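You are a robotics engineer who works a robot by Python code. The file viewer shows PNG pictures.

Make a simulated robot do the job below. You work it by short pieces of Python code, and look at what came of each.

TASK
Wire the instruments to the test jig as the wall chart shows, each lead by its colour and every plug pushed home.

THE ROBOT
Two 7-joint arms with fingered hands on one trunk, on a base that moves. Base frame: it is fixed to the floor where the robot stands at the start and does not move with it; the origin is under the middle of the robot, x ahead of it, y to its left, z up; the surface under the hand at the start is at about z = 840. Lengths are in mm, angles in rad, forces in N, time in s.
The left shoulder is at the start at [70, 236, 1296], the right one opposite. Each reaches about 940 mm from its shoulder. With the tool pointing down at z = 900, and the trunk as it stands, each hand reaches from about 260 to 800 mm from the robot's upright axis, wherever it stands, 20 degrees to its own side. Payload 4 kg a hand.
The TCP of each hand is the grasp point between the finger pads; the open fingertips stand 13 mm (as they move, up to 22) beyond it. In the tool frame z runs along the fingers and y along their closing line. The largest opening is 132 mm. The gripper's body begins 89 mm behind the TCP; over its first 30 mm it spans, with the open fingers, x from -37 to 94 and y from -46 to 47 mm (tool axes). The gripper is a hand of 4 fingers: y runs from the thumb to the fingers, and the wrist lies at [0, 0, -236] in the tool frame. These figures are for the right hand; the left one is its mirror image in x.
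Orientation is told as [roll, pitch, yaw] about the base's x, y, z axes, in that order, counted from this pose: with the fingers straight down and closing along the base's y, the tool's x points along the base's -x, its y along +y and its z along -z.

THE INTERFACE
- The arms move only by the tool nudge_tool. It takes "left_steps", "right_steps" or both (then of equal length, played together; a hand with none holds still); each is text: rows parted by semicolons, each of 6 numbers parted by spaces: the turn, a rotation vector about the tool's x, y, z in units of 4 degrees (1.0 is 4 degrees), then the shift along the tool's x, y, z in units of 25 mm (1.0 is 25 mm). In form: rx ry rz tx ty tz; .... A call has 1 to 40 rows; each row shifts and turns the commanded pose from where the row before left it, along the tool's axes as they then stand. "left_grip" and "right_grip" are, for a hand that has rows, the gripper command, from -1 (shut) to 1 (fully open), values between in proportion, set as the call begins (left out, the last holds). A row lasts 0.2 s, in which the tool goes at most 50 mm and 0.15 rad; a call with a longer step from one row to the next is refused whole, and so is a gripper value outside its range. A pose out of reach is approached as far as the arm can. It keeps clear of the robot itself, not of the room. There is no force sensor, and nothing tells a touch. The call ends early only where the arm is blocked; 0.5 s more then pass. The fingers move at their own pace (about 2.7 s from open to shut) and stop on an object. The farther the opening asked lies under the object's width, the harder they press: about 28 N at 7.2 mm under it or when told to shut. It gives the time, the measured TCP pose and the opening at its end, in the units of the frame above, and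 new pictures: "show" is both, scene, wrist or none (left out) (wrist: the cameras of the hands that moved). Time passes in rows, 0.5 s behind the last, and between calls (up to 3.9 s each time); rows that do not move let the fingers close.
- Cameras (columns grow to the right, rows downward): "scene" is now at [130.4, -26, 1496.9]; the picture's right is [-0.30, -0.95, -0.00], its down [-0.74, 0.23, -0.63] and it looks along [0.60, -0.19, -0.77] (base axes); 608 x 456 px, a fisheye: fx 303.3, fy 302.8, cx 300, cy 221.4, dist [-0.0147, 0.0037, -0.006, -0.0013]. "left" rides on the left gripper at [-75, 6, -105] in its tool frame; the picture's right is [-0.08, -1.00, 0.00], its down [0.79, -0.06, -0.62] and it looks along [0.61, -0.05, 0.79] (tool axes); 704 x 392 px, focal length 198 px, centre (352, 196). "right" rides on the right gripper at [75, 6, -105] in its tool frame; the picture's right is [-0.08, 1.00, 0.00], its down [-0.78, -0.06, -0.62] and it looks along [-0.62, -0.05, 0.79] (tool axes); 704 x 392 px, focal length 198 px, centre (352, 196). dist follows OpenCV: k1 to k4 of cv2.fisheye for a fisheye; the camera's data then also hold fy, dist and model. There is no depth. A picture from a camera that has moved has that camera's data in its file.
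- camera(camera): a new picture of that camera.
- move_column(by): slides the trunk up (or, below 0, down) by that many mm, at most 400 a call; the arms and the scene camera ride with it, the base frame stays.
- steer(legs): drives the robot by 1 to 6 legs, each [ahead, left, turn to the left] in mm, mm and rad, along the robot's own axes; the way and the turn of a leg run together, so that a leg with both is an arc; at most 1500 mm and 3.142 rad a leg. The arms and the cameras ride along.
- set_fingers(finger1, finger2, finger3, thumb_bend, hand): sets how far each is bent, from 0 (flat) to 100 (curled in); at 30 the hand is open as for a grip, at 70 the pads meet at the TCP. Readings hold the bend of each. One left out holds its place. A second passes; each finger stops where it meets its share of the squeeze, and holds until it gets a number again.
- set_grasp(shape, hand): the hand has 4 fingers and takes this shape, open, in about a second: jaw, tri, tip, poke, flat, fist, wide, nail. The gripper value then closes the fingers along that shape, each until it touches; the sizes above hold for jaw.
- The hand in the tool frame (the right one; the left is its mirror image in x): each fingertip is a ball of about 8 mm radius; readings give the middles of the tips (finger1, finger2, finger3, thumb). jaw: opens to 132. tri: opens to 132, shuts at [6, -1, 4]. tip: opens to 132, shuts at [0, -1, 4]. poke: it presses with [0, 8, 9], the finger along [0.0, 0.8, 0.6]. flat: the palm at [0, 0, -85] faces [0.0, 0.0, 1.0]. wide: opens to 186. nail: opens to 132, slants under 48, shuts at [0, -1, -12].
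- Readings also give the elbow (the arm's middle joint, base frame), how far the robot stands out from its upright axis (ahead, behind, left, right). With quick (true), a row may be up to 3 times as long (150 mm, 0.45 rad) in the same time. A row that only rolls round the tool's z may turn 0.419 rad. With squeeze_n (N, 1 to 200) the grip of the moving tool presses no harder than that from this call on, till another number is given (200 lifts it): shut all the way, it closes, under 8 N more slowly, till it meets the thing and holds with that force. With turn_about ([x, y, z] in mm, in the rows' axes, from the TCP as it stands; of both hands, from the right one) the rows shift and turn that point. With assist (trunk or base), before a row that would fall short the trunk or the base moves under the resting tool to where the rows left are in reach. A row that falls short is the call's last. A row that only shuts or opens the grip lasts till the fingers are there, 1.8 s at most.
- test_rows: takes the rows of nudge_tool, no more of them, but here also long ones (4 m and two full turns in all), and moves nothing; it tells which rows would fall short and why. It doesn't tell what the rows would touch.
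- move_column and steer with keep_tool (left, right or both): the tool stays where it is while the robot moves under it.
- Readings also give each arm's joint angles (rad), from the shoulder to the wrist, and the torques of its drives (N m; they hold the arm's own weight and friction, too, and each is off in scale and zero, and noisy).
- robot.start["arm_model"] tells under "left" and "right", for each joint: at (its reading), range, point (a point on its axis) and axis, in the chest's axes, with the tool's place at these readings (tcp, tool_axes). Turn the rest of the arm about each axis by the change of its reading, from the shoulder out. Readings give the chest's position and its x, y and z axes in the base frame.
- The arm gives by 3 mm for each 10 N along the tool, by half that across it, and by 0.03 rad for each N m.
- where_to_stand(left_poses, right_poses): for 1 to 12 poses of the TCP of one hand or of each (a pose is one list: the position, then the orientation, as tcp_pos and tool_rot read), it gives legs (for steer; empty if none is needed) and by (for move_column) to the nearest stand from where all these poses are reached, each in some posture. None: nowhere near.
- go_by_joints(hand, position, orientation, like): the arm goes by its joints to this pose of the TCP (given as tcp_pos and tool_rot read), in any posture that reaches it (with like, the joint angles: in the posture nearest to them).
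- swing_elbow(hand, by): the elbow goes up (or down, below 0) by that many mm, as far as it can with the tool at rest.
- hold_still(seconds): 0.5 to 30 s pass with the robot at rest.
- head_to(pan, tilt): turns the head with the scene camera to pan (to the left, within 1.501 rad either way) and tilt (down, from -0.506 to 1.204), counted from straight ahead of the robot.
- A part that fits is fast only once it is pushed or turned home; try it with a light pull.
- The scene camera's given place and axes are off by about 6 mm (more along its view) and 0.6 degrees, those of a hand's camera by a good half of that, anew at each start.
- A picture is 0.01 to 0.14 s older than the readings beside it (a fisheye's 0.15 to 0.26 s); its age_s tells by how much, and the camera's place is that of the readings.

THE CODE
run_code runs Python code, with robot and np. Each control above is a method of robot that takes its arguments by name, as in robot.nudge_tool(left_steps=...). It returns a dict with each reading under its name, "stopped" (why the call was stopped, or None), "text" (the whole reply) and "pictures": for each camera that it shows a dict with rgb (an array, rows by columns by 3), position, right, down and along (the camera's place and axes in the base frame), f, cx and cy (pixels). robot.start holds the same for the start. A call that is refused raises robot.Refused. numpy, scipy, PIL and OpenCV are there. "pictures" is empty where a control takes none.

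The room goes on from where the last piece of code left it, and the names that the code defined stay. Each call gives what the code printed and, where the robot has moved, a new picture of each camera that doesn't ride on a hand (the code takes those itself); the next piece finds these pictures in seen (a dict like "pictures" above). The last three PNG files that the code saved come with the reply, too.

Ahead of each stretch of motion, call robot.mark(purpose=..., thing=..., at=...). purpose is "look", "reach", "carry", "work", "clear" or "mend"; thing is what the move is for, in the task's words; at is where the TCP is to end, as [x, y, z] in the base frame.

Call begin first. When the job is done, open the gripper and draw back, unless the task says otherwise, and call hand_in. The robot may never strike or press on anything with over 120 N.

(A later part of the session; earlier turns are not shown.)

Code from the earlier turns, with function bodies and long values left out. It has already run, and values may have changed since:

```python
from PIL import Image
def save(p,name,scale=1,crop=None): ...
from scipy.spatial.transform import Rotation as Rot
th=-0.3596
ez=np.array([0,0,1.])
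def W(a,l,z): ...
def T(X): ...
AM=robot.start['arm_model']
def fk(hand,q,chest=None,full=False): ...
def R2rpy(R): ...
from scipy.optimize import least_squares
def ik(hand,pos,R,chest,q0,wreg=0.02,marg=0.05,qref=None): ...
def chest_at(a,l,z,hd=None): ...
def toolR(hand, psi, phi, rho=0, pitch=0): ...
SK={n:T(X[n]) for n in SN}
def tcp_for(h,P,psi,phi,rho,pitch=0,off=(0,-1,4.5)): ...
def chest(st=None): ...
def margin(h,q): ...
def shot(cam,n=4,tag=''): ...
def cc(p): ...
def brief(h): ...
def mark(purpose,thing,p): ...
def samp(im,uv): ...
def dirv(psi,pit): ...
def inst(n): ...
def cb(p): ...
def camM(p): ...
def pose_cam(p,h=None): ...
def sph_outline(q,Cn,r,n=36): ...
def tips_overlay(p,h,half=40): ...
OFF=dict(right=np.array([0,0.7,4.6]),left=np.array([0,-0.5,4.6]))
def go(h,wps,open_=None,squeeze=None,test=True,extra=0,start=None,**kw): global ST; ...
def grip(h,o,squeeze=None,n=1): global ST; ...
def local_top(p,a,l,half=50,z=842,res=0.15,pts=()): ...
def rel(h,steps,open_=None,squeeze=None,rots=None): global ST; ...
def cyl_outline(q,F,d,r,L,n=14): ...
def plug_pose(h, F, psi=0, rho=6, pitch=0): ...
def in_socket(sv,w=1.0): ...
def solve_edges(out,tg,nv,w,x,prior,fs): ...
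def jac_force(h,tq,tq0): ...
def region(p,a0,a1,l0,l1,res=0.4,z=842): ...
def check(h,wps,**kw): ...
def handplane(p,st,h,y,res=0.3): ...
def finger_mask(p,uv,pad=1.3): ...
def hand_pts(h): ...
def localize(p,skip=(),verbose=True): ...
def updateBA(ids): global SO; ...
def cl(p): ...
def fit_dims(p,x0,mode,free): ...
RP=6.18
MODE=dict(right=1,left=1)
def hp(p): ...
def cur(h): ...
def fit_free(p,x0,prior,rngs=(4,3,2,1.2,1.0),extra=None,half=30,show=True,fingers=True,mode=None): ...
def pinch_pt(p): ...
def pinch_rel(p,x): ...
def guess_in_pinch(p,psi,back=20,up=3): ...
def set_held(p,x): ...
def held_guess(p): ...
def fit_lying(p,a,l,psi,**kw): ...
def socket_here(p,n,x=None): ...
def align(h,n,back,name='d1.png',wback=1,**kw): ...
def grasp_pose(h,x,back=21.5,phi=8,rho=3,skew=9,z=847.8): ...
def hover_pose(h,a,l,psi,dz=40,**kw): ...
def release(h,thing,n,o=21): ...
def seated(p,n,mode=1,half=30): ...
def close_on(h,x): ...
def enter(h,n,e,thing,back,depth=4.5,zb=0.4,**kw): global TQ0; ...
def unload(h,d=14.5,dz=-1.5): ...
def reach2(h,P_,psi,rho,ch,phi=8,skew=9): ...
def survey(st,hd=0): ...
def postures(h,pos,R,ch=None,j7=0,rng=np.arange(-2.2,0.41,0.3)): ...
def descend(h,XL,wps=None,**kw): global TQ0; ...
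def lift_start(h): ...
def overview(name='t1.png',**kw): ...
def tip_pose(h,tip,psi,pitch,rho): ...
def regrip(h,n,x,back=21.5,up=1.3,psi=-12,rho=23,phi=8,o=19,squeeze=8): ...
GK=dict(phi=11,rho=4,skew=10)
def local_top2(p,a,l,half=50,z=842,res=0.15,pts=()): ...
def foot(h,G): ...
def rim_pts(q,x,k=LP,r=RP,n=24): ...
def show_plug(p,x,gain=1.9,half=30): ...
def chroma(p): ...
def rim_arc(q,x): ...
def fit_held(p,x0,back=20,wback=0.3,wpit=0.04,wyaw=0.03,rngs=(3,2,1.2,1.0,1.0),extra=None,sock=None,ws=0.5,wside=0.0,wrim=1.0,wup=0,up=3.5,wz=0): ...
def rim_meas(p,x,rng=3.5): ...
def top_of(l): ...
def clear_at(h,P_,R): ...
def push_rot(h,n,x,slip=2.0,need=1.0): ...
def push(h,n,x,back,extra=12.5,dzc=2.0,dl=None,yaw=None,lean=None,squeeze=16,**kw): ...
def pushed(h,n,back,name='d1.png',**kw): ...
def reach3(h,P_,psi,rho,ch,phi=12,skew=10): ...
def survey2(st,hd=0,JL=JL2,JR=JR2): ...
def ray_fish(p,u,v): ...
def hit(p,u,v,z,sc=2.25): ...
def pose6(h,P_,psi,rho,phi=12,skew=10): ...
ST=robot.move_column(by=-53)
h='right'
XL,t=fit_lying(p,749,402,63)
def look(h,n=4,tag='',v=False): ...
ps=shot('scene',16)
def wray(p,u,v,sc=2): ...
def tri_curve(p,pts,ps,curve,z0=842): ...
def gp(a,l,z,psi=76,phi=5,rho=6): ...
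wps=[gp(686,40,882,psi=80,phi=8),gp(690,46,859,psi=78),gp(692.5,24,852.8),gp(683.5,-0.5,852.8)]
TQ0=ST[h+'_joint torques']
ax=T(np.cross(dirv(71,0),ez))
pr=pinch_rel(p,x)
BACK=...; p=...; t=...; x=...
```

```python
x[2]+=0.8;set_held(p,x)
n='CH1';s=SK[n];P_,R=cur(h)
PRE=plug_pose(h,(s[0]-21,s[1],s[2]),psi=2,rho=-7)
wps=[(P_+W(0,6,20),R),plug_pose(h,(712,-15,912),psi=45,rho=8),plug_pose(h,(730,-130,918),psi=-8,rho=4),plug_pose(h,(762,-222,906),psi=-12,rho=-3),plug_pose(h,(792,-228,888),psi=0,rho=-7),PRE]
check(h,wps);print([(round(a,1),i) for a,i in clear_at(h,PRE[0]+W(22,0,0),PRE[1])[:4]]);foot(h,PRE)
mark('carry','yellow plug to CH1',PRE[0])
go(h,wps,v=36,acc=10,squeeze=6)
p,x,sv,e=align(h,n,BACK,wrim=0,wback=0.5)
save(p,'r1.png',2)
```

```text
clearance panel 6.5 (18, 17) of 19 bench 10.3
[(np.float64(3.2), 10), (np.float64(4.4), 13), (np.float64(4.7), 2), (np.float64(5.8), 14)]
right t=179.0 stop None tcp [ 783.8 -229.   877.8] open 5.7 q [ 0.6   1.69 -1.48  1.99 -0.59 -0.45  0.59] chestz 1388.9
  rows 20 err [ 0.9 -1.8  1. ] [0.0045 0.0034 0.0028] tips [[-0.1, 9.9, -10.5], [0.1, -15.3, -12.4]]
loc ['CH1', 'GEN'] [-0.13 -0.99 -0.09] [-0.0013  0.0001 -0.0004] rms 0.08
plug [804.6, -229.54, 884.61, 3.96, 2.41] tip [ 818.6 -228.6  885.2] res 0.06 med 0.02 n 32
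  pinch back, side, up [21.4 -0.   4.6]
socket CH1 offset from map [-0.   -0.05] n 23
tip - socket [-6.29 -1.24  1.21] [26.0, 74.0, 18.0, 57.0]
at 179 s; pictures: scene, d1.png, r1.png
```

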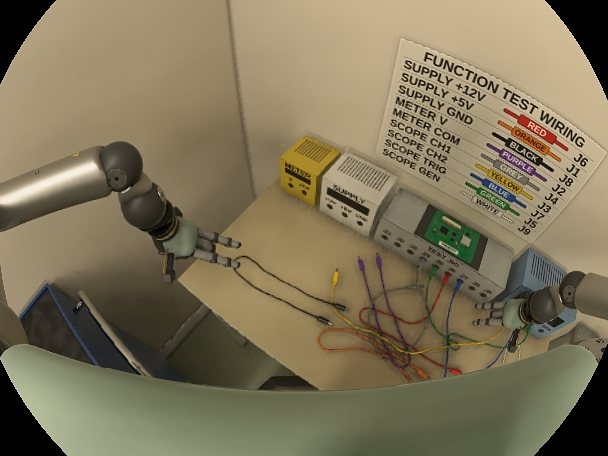

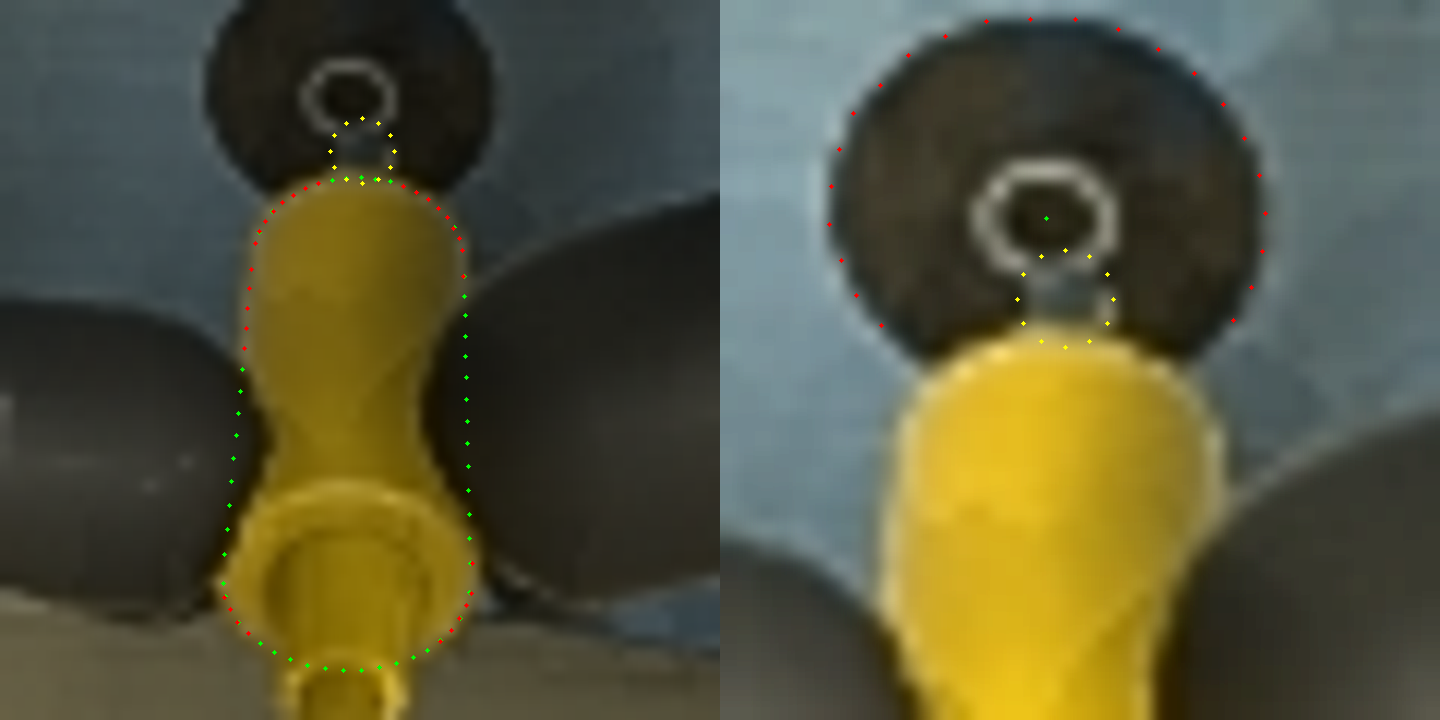

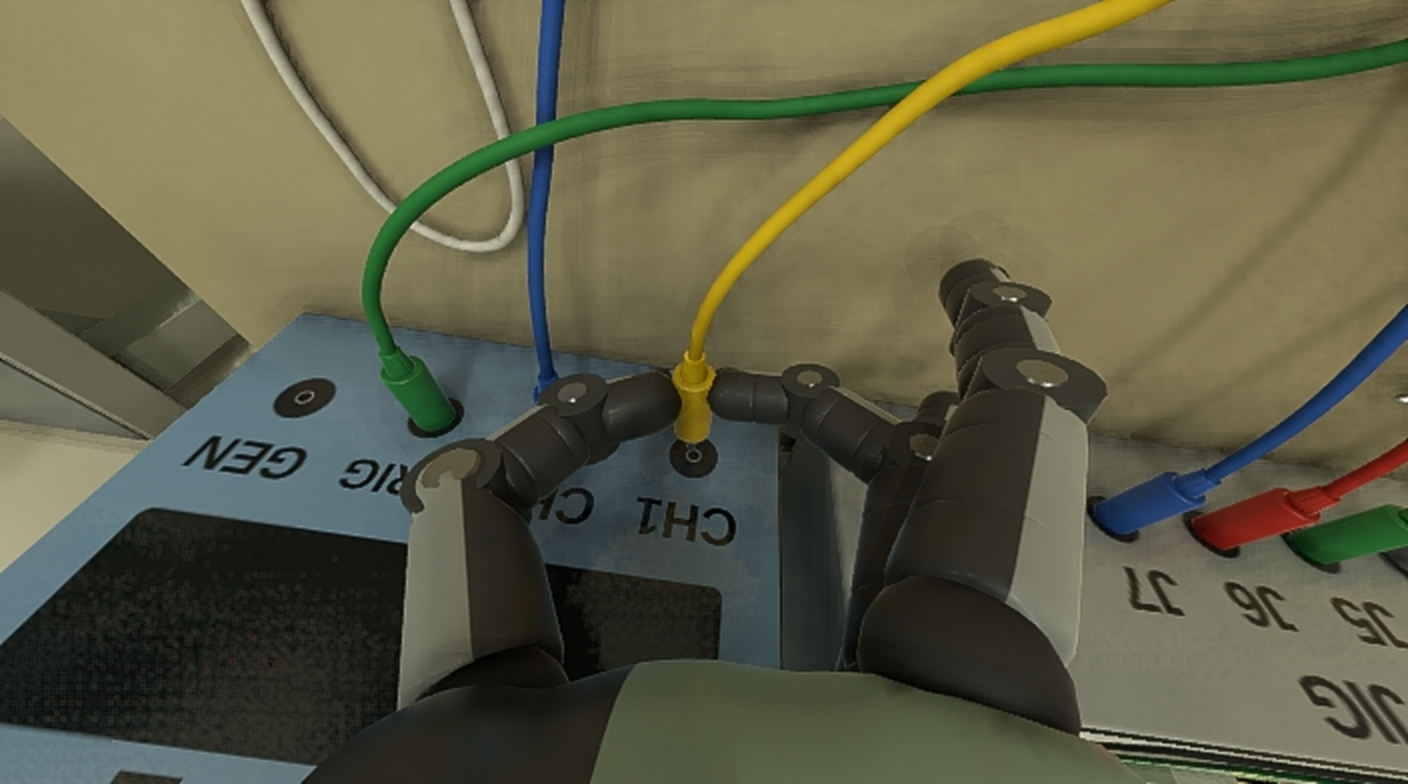

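```python
p,x,sv,e=enter(h,n,e+[-0.4,0,0.4],'yellow plug into CH1',BACK,wrim=0,wback=0.5,name='d0.png')
x,t=fit_held(p,x,back=BACK,wback=0.1,sock=sv,ws=1.0,wrim=0);set_held(p,x)
```

```text
right t=180.3 stop None tcp [ 793.6 -227.7  877.1] open 5.7 q [ 0.6   1.67 -1.46  1.96 -0.62 -0.43  0.59] chestz 1388.5
  asked [11.2  1.2 -1.2] moved [ 9.9  1.9 -0.5] turned [ 0.05 -0.01 -0.07] tips [[-0.1, 9.9, -10.5], [0.1, -15.3, -12.4]] tq [7.11, 13.52, 7.11, -1.28, 0.76, -0.84, -0.04]
  force [ 5.5  0.4 -2.9]
loc ['CH1', 'GEN'] [ 0.03 -0.83 -0.62] [-0.0009  0.0005 -0.    ] rms 0.05
plug [814.76, -228.21, 883.79, 4.67, 5.64] tip [ 828.6 -227.1  885.2] res 0.10 med 0.03 n 34
  pinch back, side, up [21.4 -0.1  5.5]
socket CH1 offset from map [0.01 0.01] n 21
tip - socket [3.8  0.25 1.12] [26.0, 74.0, 18.0, 57.0]
plug [816.01, -228.15, 883.09, 5.0, 7.16] tip [ 829.8 -226.9  884.8] res 0.10 med 0.03 n 35
  pinch back, side, up [22.4 -0.1  6.9]
at 180 s; pictures: scene, d0.png
```

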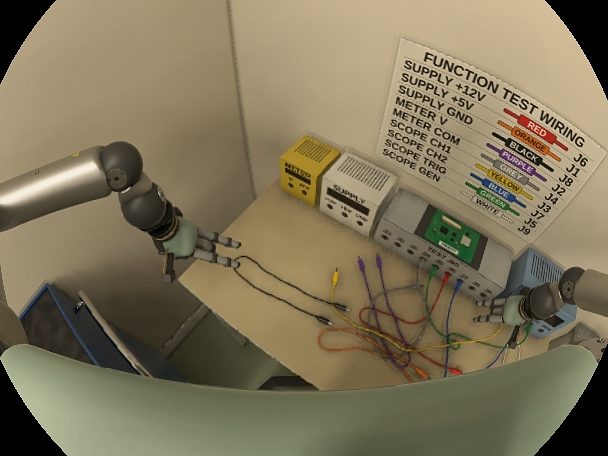

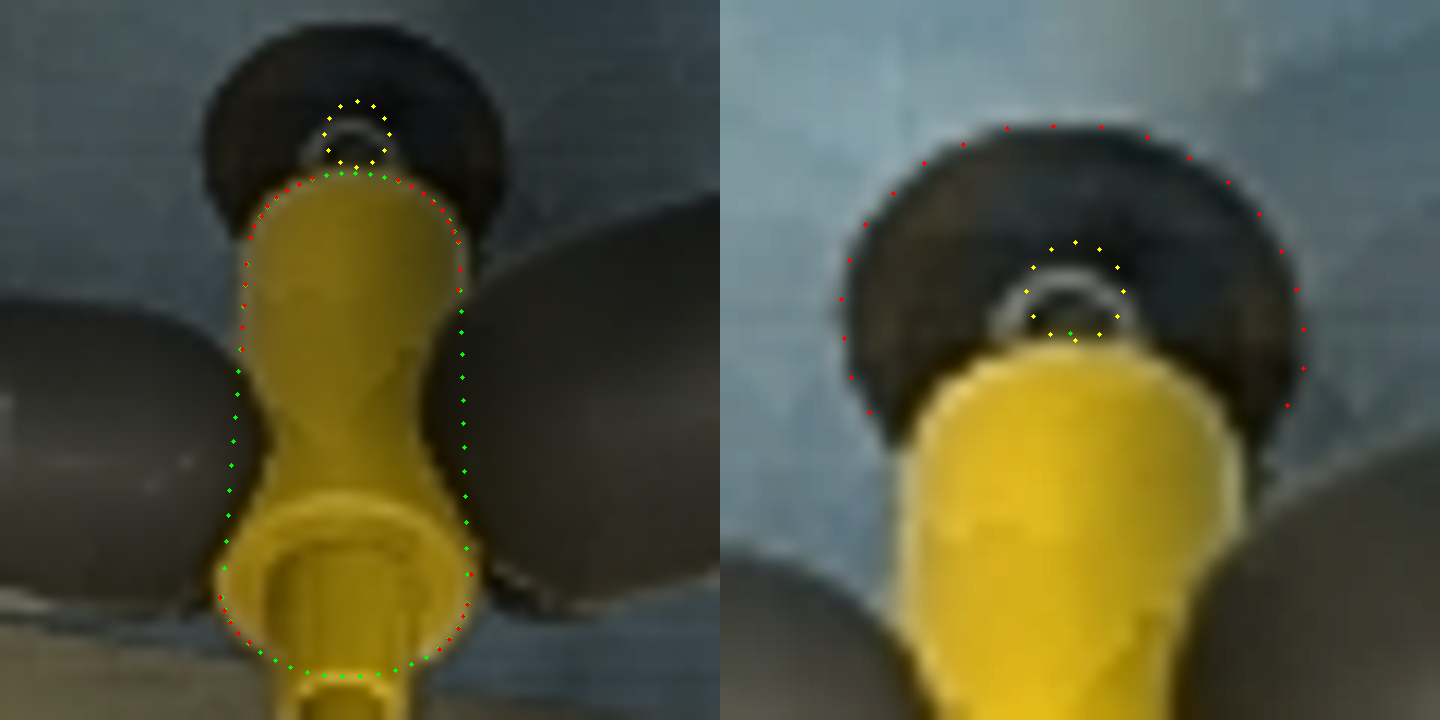

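```python
x[0]=815.3;x[4]=6
p,x=push(h,n,x,BACK,extra=6,dzc=0.3,squeeze=18)
```

```text
lean 0.0 yaw 0.0 clear [(np.float64(2.6), 10), (np.float64(3.0), 2), (np.float64(4.6), 13)]
right t=181.9 stop None tcp [ 802.3 -226.9  878.3] open 4.5 q [ 0.62  1.65 -1.44  1.93 -0.66 -0.41  0.59] chestz 1387.9
  asked [15.5  1.3  2.1] moved [6.5 2.  2.3] turned [-0.14  0.47  0.06] tips [[0.3, 8.8, -11.0], [0.1, -13.7, -11.6]] tq [12.26, 15.18, 12.28, -4.83, 3.32, -2.77, -0.14]
  force [17.4  1.  -2.9] torque [-0.61  0.68 -0.11]
loc ['GEN'] [ 0.42 -0.36 -0.62] [-0.0005  0.0003  0.0006] rms 0.02
socket CH1 offset from map [0.82 0.01] n 17
plug [822.33, -226.85, 883.83, 3.7, 6.54] tip [ 836.2 -226.   885.4] res 0.14 med 0.06 n 31
  pinch back, side, up [21.8 -0.1  7.4]
GAP 2.5 [27.0, 74.0, 23.0, 89.0]
at 182 s; pictures: scene, d1.png
```

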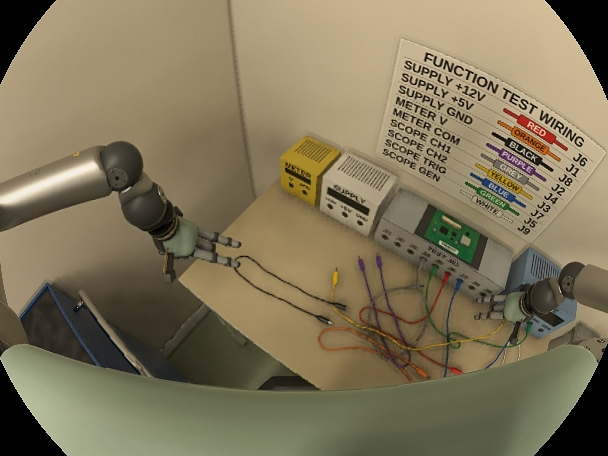

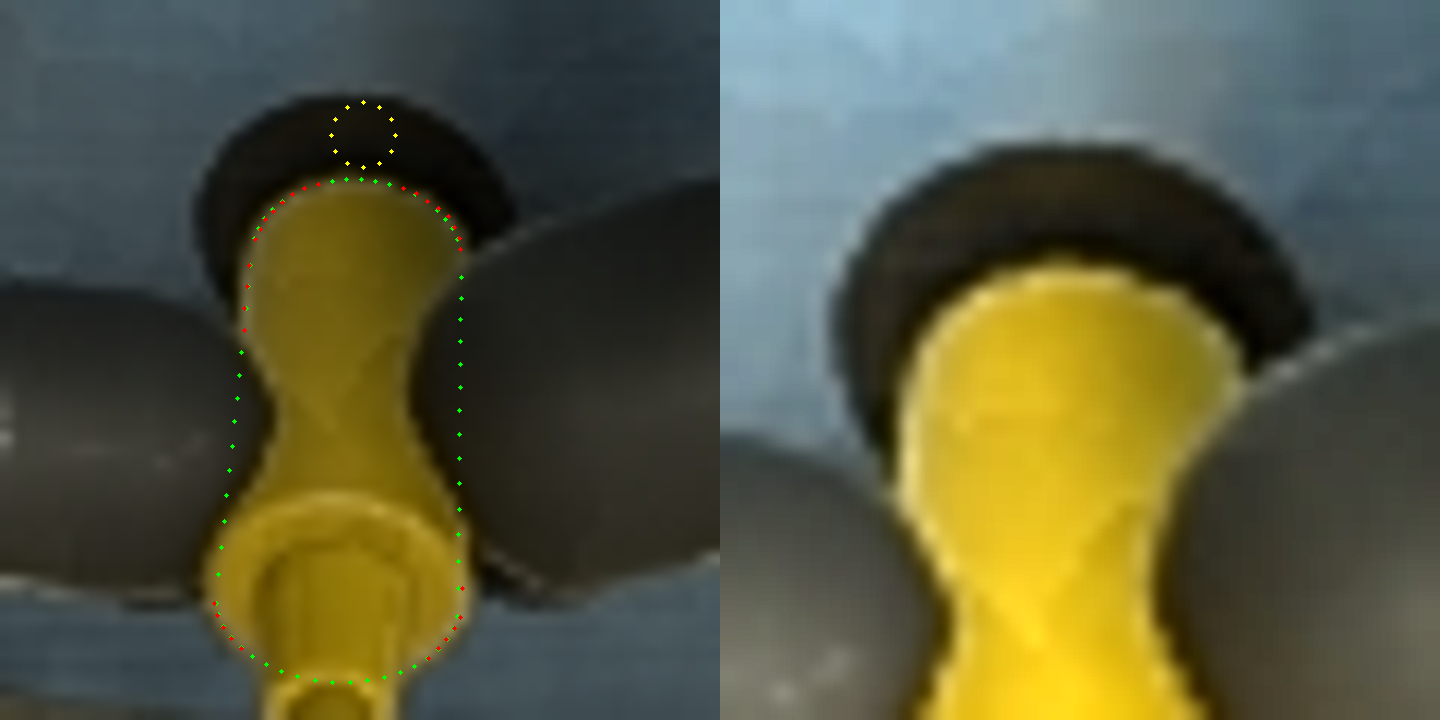

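```python
rel(h,[(3.2,0.5,0.6),(3.2,0.3,0.4)])
print('  force',jac_force(h,ST[h+'_joint torques'],TQ0)[0])
p,x=pushed(h,n,21)
```

```text
right t=182.7 stop None tcp [ 807.1 -226.8  878. ] open 4.4 q [ 0.62  1.65 -1.43  1.92 -0.67 -0.4   0.59] chestz 1387.9
  asked [6.4 0.8 1. ] moved [ 5.3 -0.2 -0.8] turned [ 0.03  0.13 -0.05] tips [[0.3, 8.8, -11.0], [0.1, -13.7, -11.6]] tq [13.88, 15.75, 13.63, -5.31, 3.91, -3.08, -0.24]
  force [19.5  1.4 -1. ]
loc ['CH1', 'GEN'] [-0.18 -0.13  0.72] [-0.0006 -0.0002 -0.0004] rms 0.14
socket CH1 offset from map [-0.01 -0.04] n 10
plug [825.42, -227.47, 884.09, 3.05, 4.15] tip [ 839.4 -226.7  885.1] res 0.13 med 0.04 n 30
  pinch back, side, up [20.  -0.2  6. ]
GAP -0.6 [27.0, 74.0, 26.0, 89.0]
at 183 s; pictures: scene, d1.png
```

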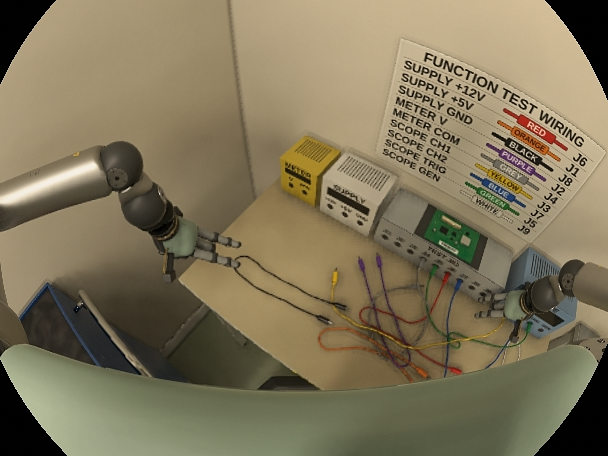

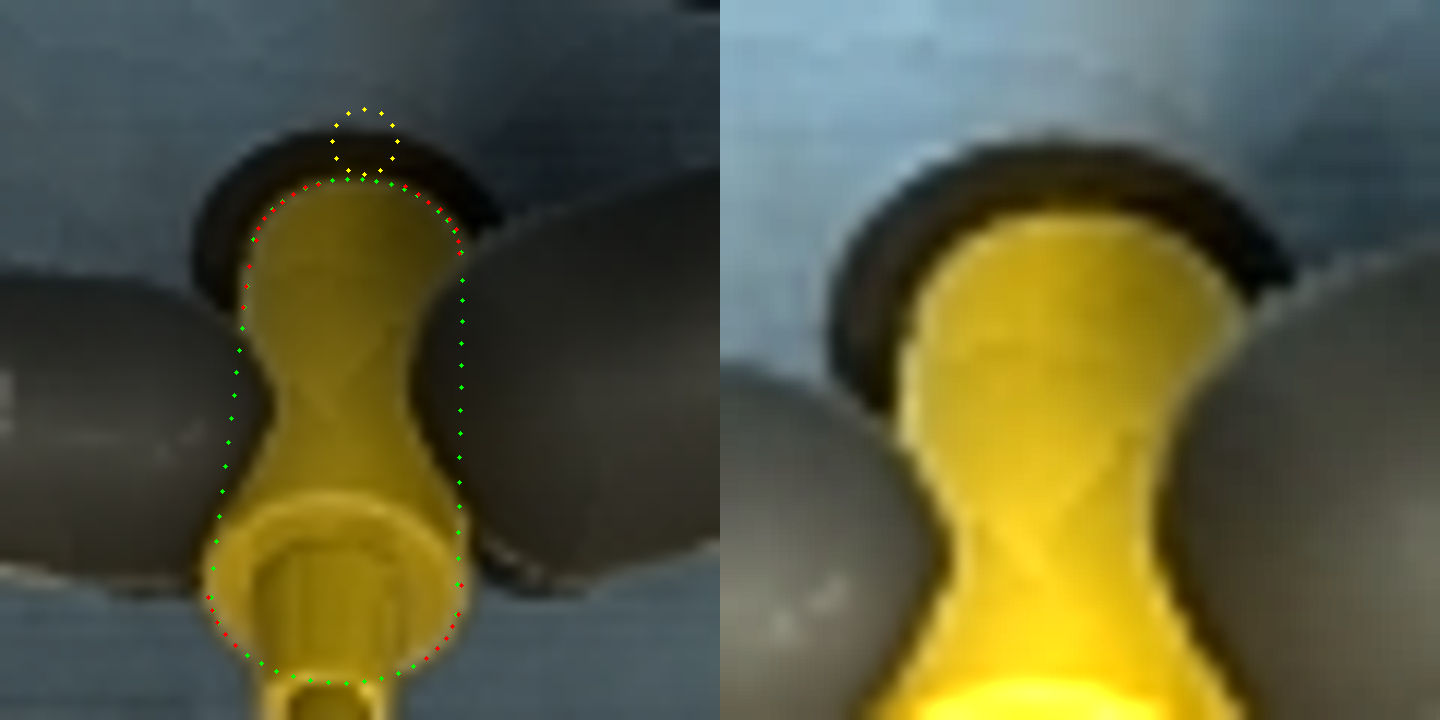

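```python
unload(h,d=12.5,dz=-1.5)
p,x=pushed(h,n,21)
if SK[n][0]-x[0]<1.0:
    release(h,'yellow plug in CH1',n,o=16.5)
ps=overview()
ps=shot('scene',16);Image.fromarray(local_top(ps,580,200,half=110,res=0.25)).save('t2.png')
```

```text
right t=183.5 stop None tcp [ 806.7 -226.5  878.3] open 3.8 q [ 0.61  1.66 -1.44  1.94 -0.64 -0.42  0.59] chestz 1388.5
  asked [-12.5   0.   -1.5] moved [-1.   0.5  0. ] turned [ 0.25 -0.81 -0.08] tips [[0.3, 8.8, -11.0], [-0.1, -15.5, -12.1]] tq [5.7, 13.69, 5.88, 0.44, 0.2, 0.06, -0.2]
  force [0.5 0.6 0.7]
loc ['CH1', 'GEN'] [ 0.64 -0.04  0.33] [-0.0002 -0.0003  0.0004] rms 0.06
socket CH1 offset from map [-0.01 -0.1 ] n 11
plug [825.34, -227.47, 884.03, 2.45, 4.07] tip [ 839.3 -226.9  885. ] res 0.14 med 0.07 n 32
  pinch back, side, up [20.3 -0.9  6.7]
GAP -0.5 [27.0, 74.0, 26.0, 57.0]
right t=185.4 stop None tcp [ 805.1 -225.9  878.1] open 17.4 q [ 0.61  1.66 -1.44  1.94 -0.64 -0.42  0.59] chestz 1388.5
  asked [0. 0. 0.] moved [-1.5  0.3  0.8] turned [-0.07  0.08  0.13] tips [[-0.3, 16.1, -11.0], [0.3, -17.9, -12.9]] tq [5.55, 13.06, 5.7, 0.04, 0.07, -0.23, -0.07]
at 185 s; pictures: scene, d1.png, t1.png, t2.png
```

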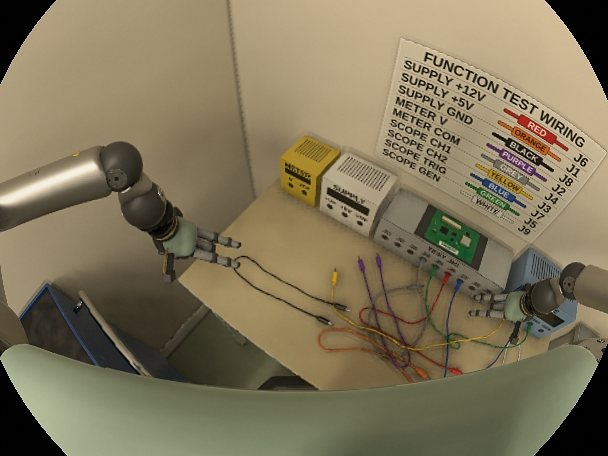

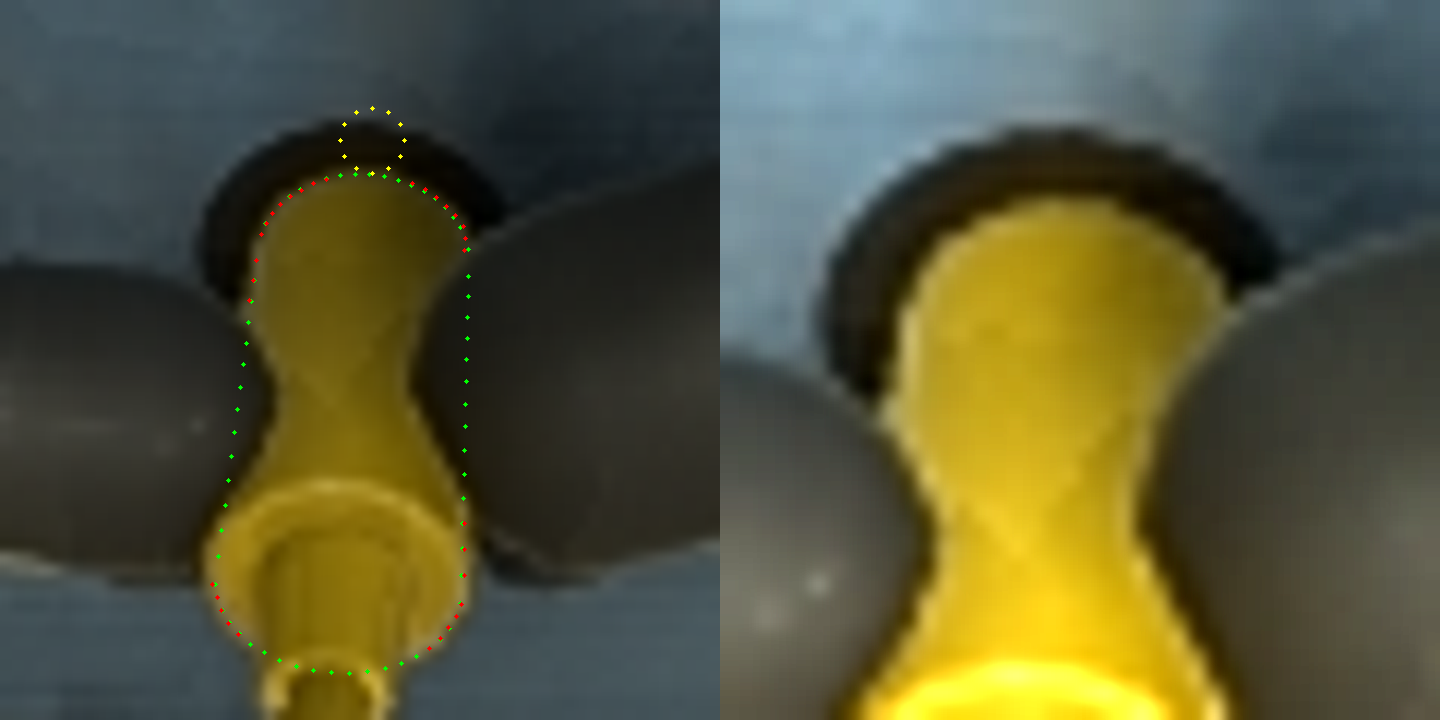

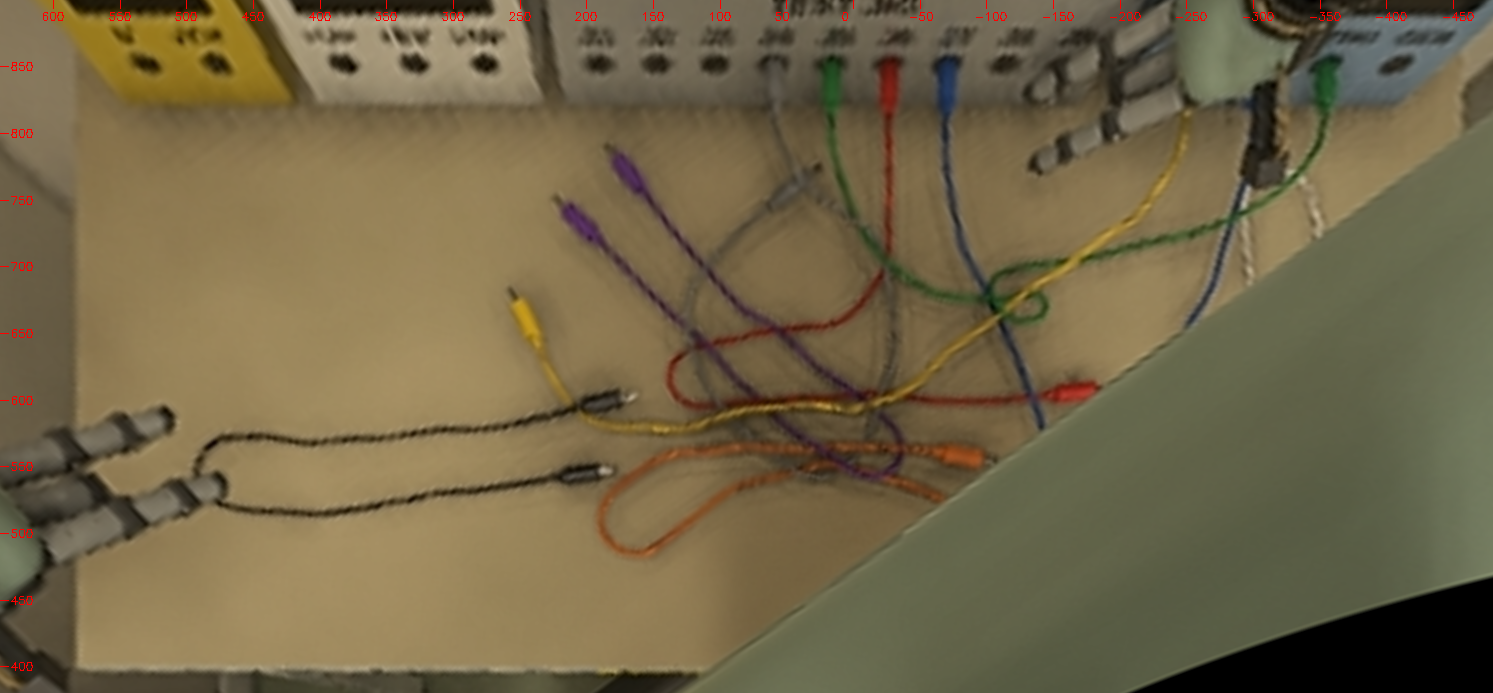

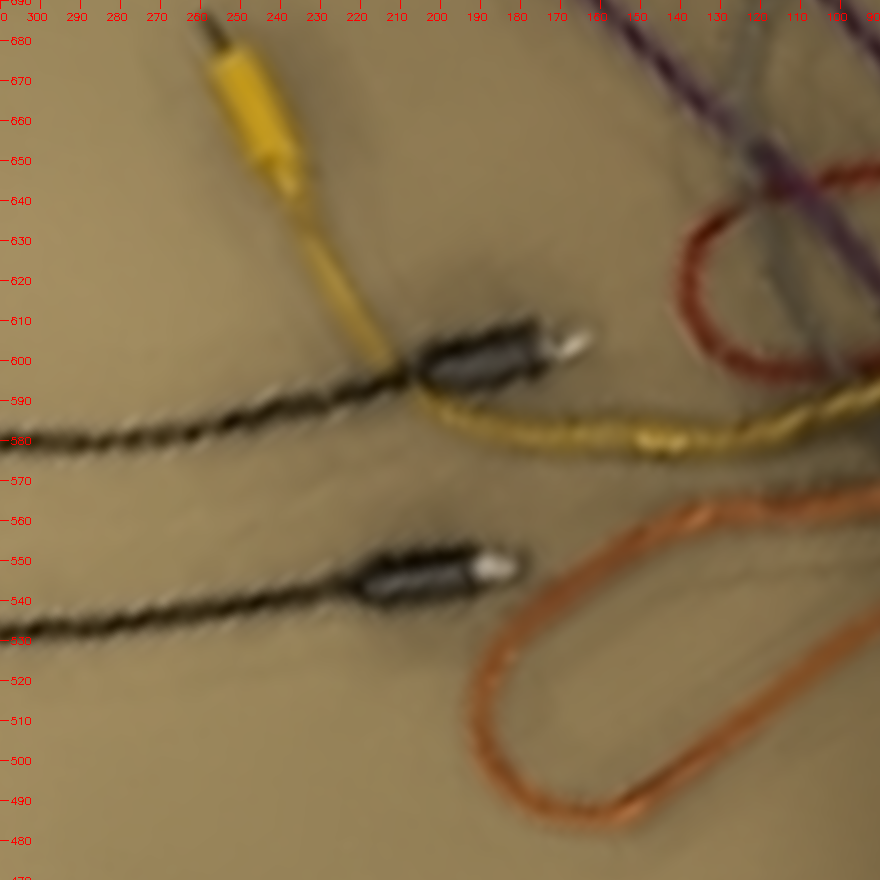

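```python
P_,R=cur(h);H=hover_pose(h,545,204,-82,dz=40,**GK)
wps=[(P_+W(-10,1,26),R),(W(720,-130,945),toolR(h,-8,13,2)),(H[0]+W(35,-70,35),toolR(h,-58,11,4)),H];check(h,wps)
mark('reach','black plug',H[0]-40*ez)
go(h,wps,open_=20,v=45,acc=14)
MODE[h]=0
p=look(h,v=True);XL,t=fit_lying(p,545,204,-82)
save(p,'r1.png',2);Image.fromarray(np.hstack([t,show_plug(p,XL,2.0)])).save('d1.png')
```

```text
clearance panel 7.1 (0, 10) of 16 bench 36.8
right hand would fall short: row 11, 12, 13, 14, 15, 16 (row 11: joint 5, 7 at its end (1 is at the shoulder); short by 39.0 mm and 0.105 rad; another posture of the arm reaches the last pose; with assist the robot looks for a place from which the rows are in reach)
right fingertips at the last pose, as now bent (base frame): [[686.0, 27.0, 890.0], [599.0, 8.0, 888.0], [681.0, -19.0, 896.0], [565.0, 10.0, 887.0]]
Traceback (most recent call last):
  File "code133", line 4, in <module>
    go(h,wps,open_=20,v=45,acc=14)
    ~~^^^^^^^^^^^^^^^^^^^^^^^^^^^^
  File "code26", line 15, in go
    if not t['text'].startswith('every row'): print(t['text']);raise RuntimeError('short')
                                                               ^^^^^^^^^^^^^^^^^^^^^^^^^^^
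RuntimeError: short
at 185 s; pictures: scene
```

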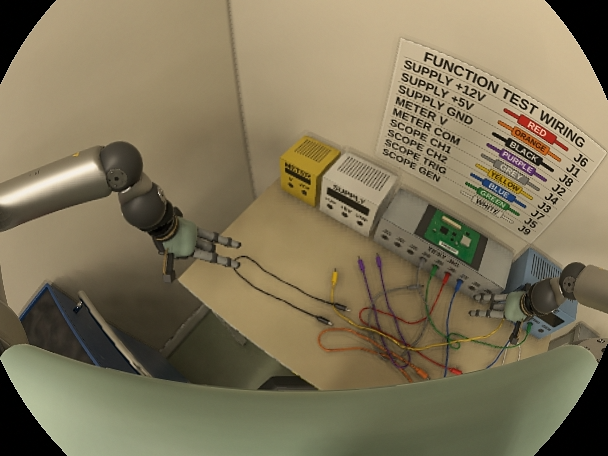

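```python
print(np.round(AM['right']['range'],2).tolist());print(ST['right_joint angles'])
print('hover');postures(h,*H,j7=2.0)
print('grasp');postures(h,H[0]-40*ez,H[1],j7=2.0)
print('mid');postures(h,*wps[2],j7=2.0)
print('now');postures(h,P_,R,j7=0.5)
```

```text
[[-1.15, 2.97], [-0.4, 2.57], [-2.57, 2.57], [0.03, 2.51], [-1.47, 1.47], [-2.01, 2.01], [-3.0, 3.0]]
[0.611, 1.662, -1.44, 1.941, -0.641, -0.419, 0.592]
hover
[ 1.49  0.03 -2.2   1.85 -1.18 -0.21  3.71] marg -0.70 elbow [ 693.  121. 1342.]
[ 1.24  0.16 -1.9   1.8  -1.49 -0.39  3.61] marg -0.60 elbow [ 701.   76. 1267.]
[ 1.    0.21 -1.6   1.75 -1.77 -0.58  3.56] marg -0.56 elbow [ 680.   44. 1200.]
[ 0.76  0.17 -1.3   1.69 -2.07 -0.78  3.58] marg -0.60 elbow [ 637.   27. 1142.]
[ 0.16  0.26 -1.    1.93  0.4  -1.99  0.91] marg 0.01 elbow [ 517. -103. 1054.]
[-0.01  0.12 -0.7   1.94 -0.18 -1.98  1.18] marg 0.03 elbow [ 451.  -99. 1041.]
[-0.12 -0.11 -0.4   1.9  -0.81 -2.04  1.48] marg -0.04 elbow [ 382.  -58. 1044.]
[-0.15 -0.41 -0.1   1.82 -1.38 -2.2   1.7 ] marg -0.20 elbow [ 325.   12. 1070.]
[-0.11 -0.68  0.2   1.75 -1.78 -2.41  1.78] marg -0.40 elbow [ 296.   80. 1112.]
grasp
[ 1.37  0.04 -2.2   1.74 -1.18 -0.28  3.62] marg -0.62 elbow [ 688.  114. 1302.]
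[ 1.14  0.16 -1.9   1.69 -1.45 -0.47  3.51] marg -0.51 elbow [ 690.   68. 1236.]
[ 0.92  0.21 -1.6   1.64 -1.69 -0.68  3.44] marg -0.44 elbow [ 667.   35. 1178.]
[ 0.7   0.18 -1.3   1.57 -1.95 -0.89  3.43] marg -0.48 elbow [ 625.   16. 1128.]
[ 0.13  0.25 -1.    1.83  0.43 -1.88  0.88] marg 0.13 elbow [ 506. -106. 1051.]
[-0.02  0.13 -0.7   1.84 -0.23 -1.87  1.24] marg 0.14 elbow [ 451. -103. 1042.]
[-0.09 -0.08 -0.4   1.78 -0.93 -1.94  1.62] marg 0.06 elbow [ 395.  -63. 1042.]
[-0.11 -0.34 -0.1   1.68 -1.5  -2.13  1.88] marg -0.12 elbow [ 347.    3. 1061.]
[-0.07 -0.59  0.2   1.6  -1.86 -2.36  1.94] marg -0.39 elbow [ 318.   66. 1095.]
mid
[ 1.55  0.27 -2.2   2.13 -1.24 -0.35  3.49] marg -0.49 elbow [ 737.   52. 1363.]
[ 1.29  0.4  -1.9   2.1  -1.54 -0.46  3.43] marg -0.43 elbow [ 740.    6. 1289.]
[ 1.04  0.44 -1.6   2.07 -1.82 -0.57  3.41] marg -0.41 elbow [ 719.  -24. 1222.]
[ 0.78  0.4  -1.3   2.03 -2.11 -0.7   3.43] marg -0.65 elbow [ 679.  -40. 1160.]
[ 0.54  0.28 -1.    1.99 -2.49 -0.82  3.54] marg -1.03 elbow [ 615.  -40. 1104.]
[ 0.28  0.03 -0.7   1.95 -3.13 -0.91  3.87] marg -1.66 elbow [ 510.  -14. 1061.]
[-0.21  0.11 -0.4   2.18 -0.43 -2.01  0.89] marg -0.00 elbow [ 401. -139. 1044.]
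[-0.26 -0.23 -0.1   2.15 -1.05 -2.09  1.08] marg -0.08 elbow [ 326.  -60. 1055.]
[-0.22 -0.57  0.2   2.1  -1.56 -2.22  1.19] marg -0.21 elbow [ 286.   35. 1093.]
now
[ 1.45  1.68 -2.2   1.92 -0.72 -0.44  0.54] marg 0.37 elbow [ 612. -383. 1372.]
[ 1.11  1.66 -1.9   1.92 -0.69 -0.42  0.56] marg 0.59 elbow [ 620. -378. 1381.]
[ 0.79  1.65 -1.6   1.92 -0.66 -0.41  0.58] marg 0.59 elbow [ 625. -375. 1387.]
[ 0.46  1.66 -1.3   1.92 -0.63 -0.41  0.59] marg 0.59 elbow [ 630. -371. 1393.]
[ 0.13  1.67 -1.    1.93 -0.6  -0.4   0.61] marg 0.59 elbow [ 637. -366. 1399.]
[-0.21  1.7  -0.7   1.93 -0.56 -0.38  0.65] marg 0.58 elbow [ 647. -357. 1409.]
[-0.68  1.86 -0.4   1.94 -0.39 -0.34  0.76] marg 0.48 elbow [ 679. -320. 1439.]
at 185 s; pictures: none, as the robot has not moved
```

```python
def fam(h,pos,R,ch,seeds):
    best=None
    for sd in seeds:
        def f(q):
            p_,Rt=fk(h,q,ch);m=margin(h,q)
            return np.r_[(p_-pos),Rot.from_matrix(Rt@R.T).as_rotvec()*300,np.maximum(0,0.45-m)*1.0]
        r=least_squares(f,np.array(sd,float),max_nfev=80);e=np.linalg.norm(r.fun[:6]);m=margin(h,r.x).min()
        if e<0.5 and (best is None or m>best[1]):best=(r.x,m)
    return best
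UP=[[1.3,0.3,-2.0,1.8,-1.0,-0.3,2.8]];LO=[[0,0.2,-0.7,1.8,-0.2,-1.6,1.2]]
for st,hd in [((231,57,1390),35.6),((231,57,1445),35.6),((231,57,1445),20),((231,57,1445),8),((190,57,1445),25)]:
    ch=chest_at(*st,th+np.radians(hd));print(st,hd)
    for psi,phi,rho in[(-72,11,4),(-72,0,4),(-55,5,4),(-40,5,4)]:
        pos,R_=tcp_for(h,(544,211,849),psi,phi,rho,off=OFF[h]);o=[]
        for S in(UP,LO):
            b=fam(h,pos,R_,ch,S);o.append('none' if b is None else '%s m%.2f el%s'%(np.round(b[0],2),b[1],np.round(T(fk(h,b[0],ch,True)[2][3][0]))))
        print('  ',psi,phi,' | '.join(o))
```

```text
(231, 57, 1390) 35.6
   -72 11 [ 1.19  0.14 -1.96  1.7  -1.4  -0.43  3.53] m-0.52 el[ 692.   75. 1250.] | [ 0.03  0.18 -0.81  1.84  0.   -1.87  1.12] m0.14 el[ 471. -109. 1046.]
   -72 0 [ 0.99  0.37 -1.72  1.83 -1.37 -0.68  3.32] m-0.32 el[ 704.  -10. 1204.] | [-0.13  0.17 -0.65  1.94  0.   -1.7   0.97] m0.31 el[ 429. -138. 1045.]
   -55 5 [ 1.16  0.25 -1.93  1.81 -1.31 -0.56  3.18] m-0.17 el[ 708.   39. 1244.] | [-0.06  0.21 -0.74  1.92  0.   -1.74  0.77] m0.26 el[ 453. -134. 1046.]
   -40 5 [ 1.22  0.24 -2.02  1.85 -1.22 -0.55  2.94] m0.06 el[ 713.   47. 1262.] | [-0.08  0.22 -0.74  1.93  0.01 -1.71  0.5 ] m0.30 el[ 452. -141. 1046.]
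(231, 57, 1445) 35.6
   -72 11 [ 0.91  0.18 -1.74  1.49 -1.45 -0.67  3.29] m-0.29 el[ 661.   38. 1230.] | [ 0.03  0.18 -0.83  1.68  0.   -1.71  1.14] m0.29 el[ 470. -108. 1101.]
   -72 0 [ 0.55  0.37 -1.26  1.64 -1.42 -0.99  2.9 ] m0.05 el[ 628.  -66. 1166.] | [-0.06  0.11 -0.47  1.71 -1.02 -1.54  1.81] m0.45 el[ 441. -111. 1098.]
   -55 5 [ 0.89  0.3  -1.72  1.63 -1.31 -0.76  2.9 ] m0.10 el[ 6.770e+02 -1.000e+00  1.227e+03] | [-0.06  0.21 -0.75  1.77  0.   -1.59  0.78] m0.42 el[ 453. -134. 1101.]
   -40 5 [ 1.03  0.27 -1.93  1.68 -1.17 -0.67  2.72] m0.28 el[ 694.   20. 1260.] | [-0.08  0.2  -0.65  1.77 -0.42 -1.56  0.85] m0.45 el[ 450. -135. 1100.]
(231, 57, 1445) 20
   -72 11 [ 0.87 -0.08 -1.71  1.25 -1.47 -0.73  3.02] m-0.02 el[ 600.    3. 1222.] | [ 0.16  0.04 -1.04  1.5   0.06 -1.69  1.  ] m0.32 el[ 437. -102. 1105.]
   -72 0 [ 0.71  0.13 -1.47  1.45 -1.35 -0.9   2.76] m0.12 el[ 594.  -75. 1184.] | [ 0.02  0.05 -0.89  1.62  0.2  -1.54  0.73] m0.46 el[ 397. -126. 1098.]
   -55 5 [ 0.98  0.02 -1.87  1.44 -1.25 -0.64  2.75] m0.22 el[ 633.  -20. 1246.] | [ 0.1   0.05 -1.08  1.55  0.67 -1.58  0.15] m0.43 el[ 418. -112. 1101.]
   -40 5 [ 1.11 -0.02 -2.05  1.5  -1.11 -0.53  2.59] m0.36 el[ 648.   -2. 1280.] | [ 0.13  0.05 -0.8   1.54 -0.9  -1.54  1.17] m0.45 el[ 435. -112. 1103.]
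(231, 57, 1445) 8
   -72 11 [ 0.74 -0.25 -1.56  1.03 -1.48 -0.95  2.71] m-0.01 el[ 534.  -20. 1203.] | [ 0.22 -0.09 -1.16  1.36  0.04 -1.65  0.94] m0.31 el[ 409.  -93. 1114.]
   -72 0 [ 0.8  -0.07 -1.63  1.29 -1.27 -0.79  2.66] m0.19 el[ 566.  -76. 1205.] | [ 0.1  -0.05 -0.95  1.48 -0.19 -1.53  0.98] m0.36 el[ 377. -117. 1103.]
   -55 5 [ 0.98 -0.19 -1.92  1.28 -1.22 -0.59  2.59] m0.22 el[ 588.  -35. 1251.] | [ 0.15 -0.04 -1.06  1.46 -0.08 -1.56  0.67] m0.36 el[ 390. -116. 1106.]
   -40 5 [ 1.01 -0.17 -1.96  1.32 -1.17 -0.57  2.35] m0.23 el[ 595.  -39. 1258.] | [ 0.14 -0.02 -1.04  1.48 -0.15 -1.53  0.46] m0.38 el[ 389. -122. 1105.]
(190, 57, 1445) 25
   -72 11 [ 0.93  0.04 -1.71  1.28 -1.42 -0.67  3.  ] m0.00 el[ 594.    5. 1235.] | [ 0.15  0.07 -0.88  1.51  0.   -1.68  0.99] m0.33 el[ 416.  -97. 1105.]
   -72 0 [ 0.77  0.24 -1.47  1.46 -1.29 -0.82  2.75] m0.17 el[ 591.  -72. 1200.] | [ 0.05  0.05 -0.58  1.58 -0.7  -1.53  1.4 ] m0.45 el[ 389. -108. 1100.]
   -55 5 [ 1.03  0.14 -1.86  1.46 -1.2  -0.59  2.72] m0.27 el[ 623.  -18. 1259.] | [ 0.1   0.05 -0.94  1.54  0.82 -1.57 -0.06] m0.44 el[ 394.  -96. 1101.]
   -40 5 [ 1.17  0.09 -2.08  1.52 -1.04 -0.47  2.58] m0.42 el[ 637.    3. 1297.] | [ 0.14  0.07 -0.64  1.52 -1.02 -1.52  1.22] m0.45 el[ 419. -101. 1105.]
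at 185 s; pictures: none, as the robot has not moved
```

```python
ch=(chest()[0]+55*ez,chest()[1])
GB=dict(phi=9,rho=4,skew=11)
H=hover_pose(h,545,204,-82,dz=40,**GB)
A0=(P_+W(-45,2,45+55),R)
qa=ik(h,*A0,ch,np.array(ST['right_joint angles']))[0];qb=fam(h,*H,ch,LO);print(np.round(qa,2),np.round(qb[0],2),qb[1]);qb=qb[0]
for s_ in np.linspace(0,1,11):
    q=qa+(qb-qa)*s_;pos,Rt,pts=fk(h,q,ch,True);low=min(T(pos+Rt@c)[2]-r for c,r in hand_pts(h))
    print(np.round(T(pos)),'low %.0f'%low,'panel %.0f'%clear_at(h,pos,Rt)[0][0],'elbow',np.round(T(pts[3][0])),'z',np.round(T(Rt[:,2]),2))
print('J8');postures(h,*tcp_for(h,(808,-100,888),10,11,20,off=OFF[h]),ch=ch)
```

```text
[ 0.62  1.8  -1.44  2.15 -0.67 -0.46  0.66] [-0.    0.19 -0.78  1.82  0.   -1.79  1.08] 0.21282084330952533
[ 760. -225.  979.] low 966 panel 51 elbow [ 602. -387. 1486.] z [ 0.23 -0.07 -0.97]
[ 781. -159.  952.] low 941 panel 31 elbow [ 631. -370. 1442.] z [ 0.31 -0.01 -0.95]
[789. -90. 929.] low 924 panel 22 elbow [ 651. -349. 1393.] z [ 0.38  0.06 -0.92]
[786. -24. 911.] low 911 panel 19 elbow [ 660. -325. 1343.] z [ 0.43  0.11 -0.9 ]
[773.  35. 899.] low 894 panel 22 elbow [ 658. -299. 1293.] z [ 0.47  0.14 -0.87]
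[753.  86. 890.] low 881 panel 30 elbow [ 645. -271. 1246.] z [ 0.49  0.15 -0.86]
[726. 127. 883.] low 873 panel 42 elbow [ 623. -241. 1202.] z [ 0.49  0.13 -0.86]
[692. 159. 878.] low 867 panel 61 elbow [ 592. -211. 1164.] z [ 0.46  0.08 -0.89]
[650. 182. 874.] low 865 panel 87 elbow [ 554. -179. 1134.] z [ 0.39  0.02 -0.92]
[602. 198. 873.] low 868 panel 123 elbow [ 511. -148. 1112.] z [ 0.28 -0.05 -0.96]
[545. 211. 876.] low 878 panel 172 elbow [ 464. -115. 1099.] z [ 0.12 -0.13 -0.99]
J8
[ 1.21  1.43 -2.2   1.72 -0.23 -0.01  0.66] marg 0.37 elbow [ 670. -333. 1401.]
[ 0.95  1.45 -1.9   1.71 -0.28 -0.02  0.63] marg 0.67 elbow [ 662. -339. 1395.]
[ 0.68  1.46 -1.6   1.71 -0.31 -0.02  0.6 ] marg 0.80 elbow [ 656. -344. 1389.]
[ 0.42  1.45 -1.3   1.71 -0.35 -0.03  0.58] marg 0.80 elbow [ 649. -348. 1383.]
[ 0.15  1.44 -1.    1.71 -0.39 -0.04  0.55] marg 0.80 elbow [ 642. -353. 1375.]
[-0.1   1.4  -0.7   1.7  -0.45 -0.05  0.51] marg 0.81 elbow [ 632. -358. 1365.]
[-0.31  1.33 -0.4   1.7  -0.55 -0.08  0.45] marg 0.82 elbow [ 615. -365. 1346.]
[-0.44  1.18 -0.1   1.68 -0.73 -0.15  0.32] marg 0.71 elbow [ 583. -369. 1307.]
[-0.42  0.89  0.2   1.63 -1.02 -0.31  0.12] marg 0.45 elbow [ 533. -349. 1237.]
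at 185 s; pictures: none, as the robot has not moved
```

```python
H2=hover_pose(h,545,204,-82,dz=52,**GB);qb=fam(h,*H2,ch,LO);print(np.round(qb[0],2),qb[1]);qb=qb[0]
for A0 in [(W(690,-150,1020),toolR(h,0,10,2)),(W(650,-80,1000),toolR(h,-10,8,2))]:
    qa=ik(h,*A0,ch,np.array(ST['right_joint angles']))[0];print(np.round(qa,2))
    for s_ in np.linspace(0,1,9):
        q=qa+(qb-qa)*s_;pos,Rt,pts=fk(h,q,ch,True);low=min(T(pos+Rt@c)[2]-r for c,r in hand_pts(h))
        print('  ',np.round(T(pos)),'low %.0f'%low,'panel %.0f'%clear_at(h,pos,Rt)[0][0],'elbow',np.round(T(pts[3][0])))
```

```text
[ 0.    0.19 -0.78  1.86  0.   -1.83  1.08] 0.17967932373693785
[ 0.65  1.84 -1.37  2.42 -0.8  -0.48  1.07]
   [ 690. -150. 1020.] low 1023 panel 130 elbow [ 594. -390. 1497.]
   [723. -75. 993.] low 992 panel 98 elbow [ 634. -368. 1441.]
   [739.   1. 972.] low 965 panel 79 elbow [ 657. -340. 1379.]
   [740.  69. 956.] low 945 panel 68 elbow [ 662. -308. 1315.]
   [729. 124. 942.] low 928 panel 63 elbow [ 650. -273. 1253.]
   [707. 163. 928.] low 913 panel 61 elbow [ 621. -235. 1197.]
   [670. 188. 912.] low 899 panel 73 elbow [ 578. -196. 1151.]
   [617. 202. 897.] low 890 panel 111 elbow [ 525. -156. 1117.]
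   [545. 211. 888.] low 890 panel 172 elbow [ 465. -115. 1099.]
[-0.34  1.31 -0.15  2.46 -1.42 -0.68  1.62]
   [ 650.  -80. 1000.] low 1003 panel 141 elbow [ 615. -365. 1346.]
   [663. -23. 975.] low 972 panel 116 elbow [ 597. -357. 1300.]
   [677.  24. 955.] low 947 panel 91 elbow [ 578. -341. 1256.]
   [685.  62. 938.] low 926 panel 71 elbow [ 559. -317. 1216.]
   [684.  93. 920.] low 907 panel 59 elbow [ 540. -286. 1180.]
   [669. 122. 903.] low 892 panel 64 elbow [ 521. -249. 1149.]
   [641. 150. 890.] low 882 panel 85 elbow [ 502. -208. 1125.]
   [599. 180. 884.] low 880 panel 122 elbow [ 483. -162. 1108.]
   [545. 211. 888.] low 890 panel 172 elbow [ 465. -115. 1099.]
at 185 s; pictures: none, as the robot has not moved
```

```python
wps=[(P_+W(-10,1,26),R),(W(712,-180,958),toolR(h,3,11,0))];check(h,wps)
mark('clear','yellow plug in CH1',wps[-1][0])
go(h,wps,open_=20.5,v=42,acc=14)
mark('reach','black plug',H2[0]-52*ez)
ST=robot.move_column(by=55);brief(h)
qa=np.array(ST['right_joint angles']);ch=chest()
print([round(min(T(pos+Rt@c)[2]-r for c,r in hand_pts(h))) for pos,Rt in [fk(h,qa+(qb-qa)*s_,ch) for s_ in np.linspace(0,1,9)]])
ST=robot.go_by_joints(hand='right',position=[float(v) for v in H2[0]],orientation=[float(v) for v in R2rpy(H2[1])],like=[float(v) for v in qb]);brief(h)
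MODE[h]=0
p=look(h,v=True);XL,t=fit_lying(p,545,204,-82)
save(p,'r1.png',2);Image.fromarray(np.hstack([t,show_plug(p,XL,2.0)])).save('d1.png')
```

```text
clearance panel 6.9 (0, 10) of 6 bench 36.3
right t=187.0 stop None tcp [ 712.1 -179.6  959.1] open 20.9 q [ 0.68  1.88 -1.43  2.36 -0.73 -0.45  0.91] chestz 1387.6
  rows 6 err [-0.6 -0.4  0. ] [ 0.0026 -0.0024  0.0022] tips [[-0.1, 18.1, -11.4], [-0.5, -20.6, -13.5]]
right t=188.3 stop None tcp [ 711.2 -179.1 1013.3] open 20.9 q [ 0.73  1.88 -1.48  2.35 -0.74 -0.46  0.9 ] chestz 1443.9
[1014, 989, 961, 939, 921, 907, 895, 888, 891]
right t=193.0 stop None tcp [545.6 210.8 888.9] open 20.9 q [ 0.    0.2  -0.79  1.86  0.02 -1.82  1.07] chestz 1446.3
loc ['J1'] [0.55 0.83 0.74] [ 0.     -0.0017  0.002 ] rms 0.07
plug [545.82, 192.11, 846.2, -82.35, -0.0] tip [547.7 178.2 846.2] res 0.43 med 0.21 n 54
at 193 s; pictures: scene, r1.png, d1.png
```

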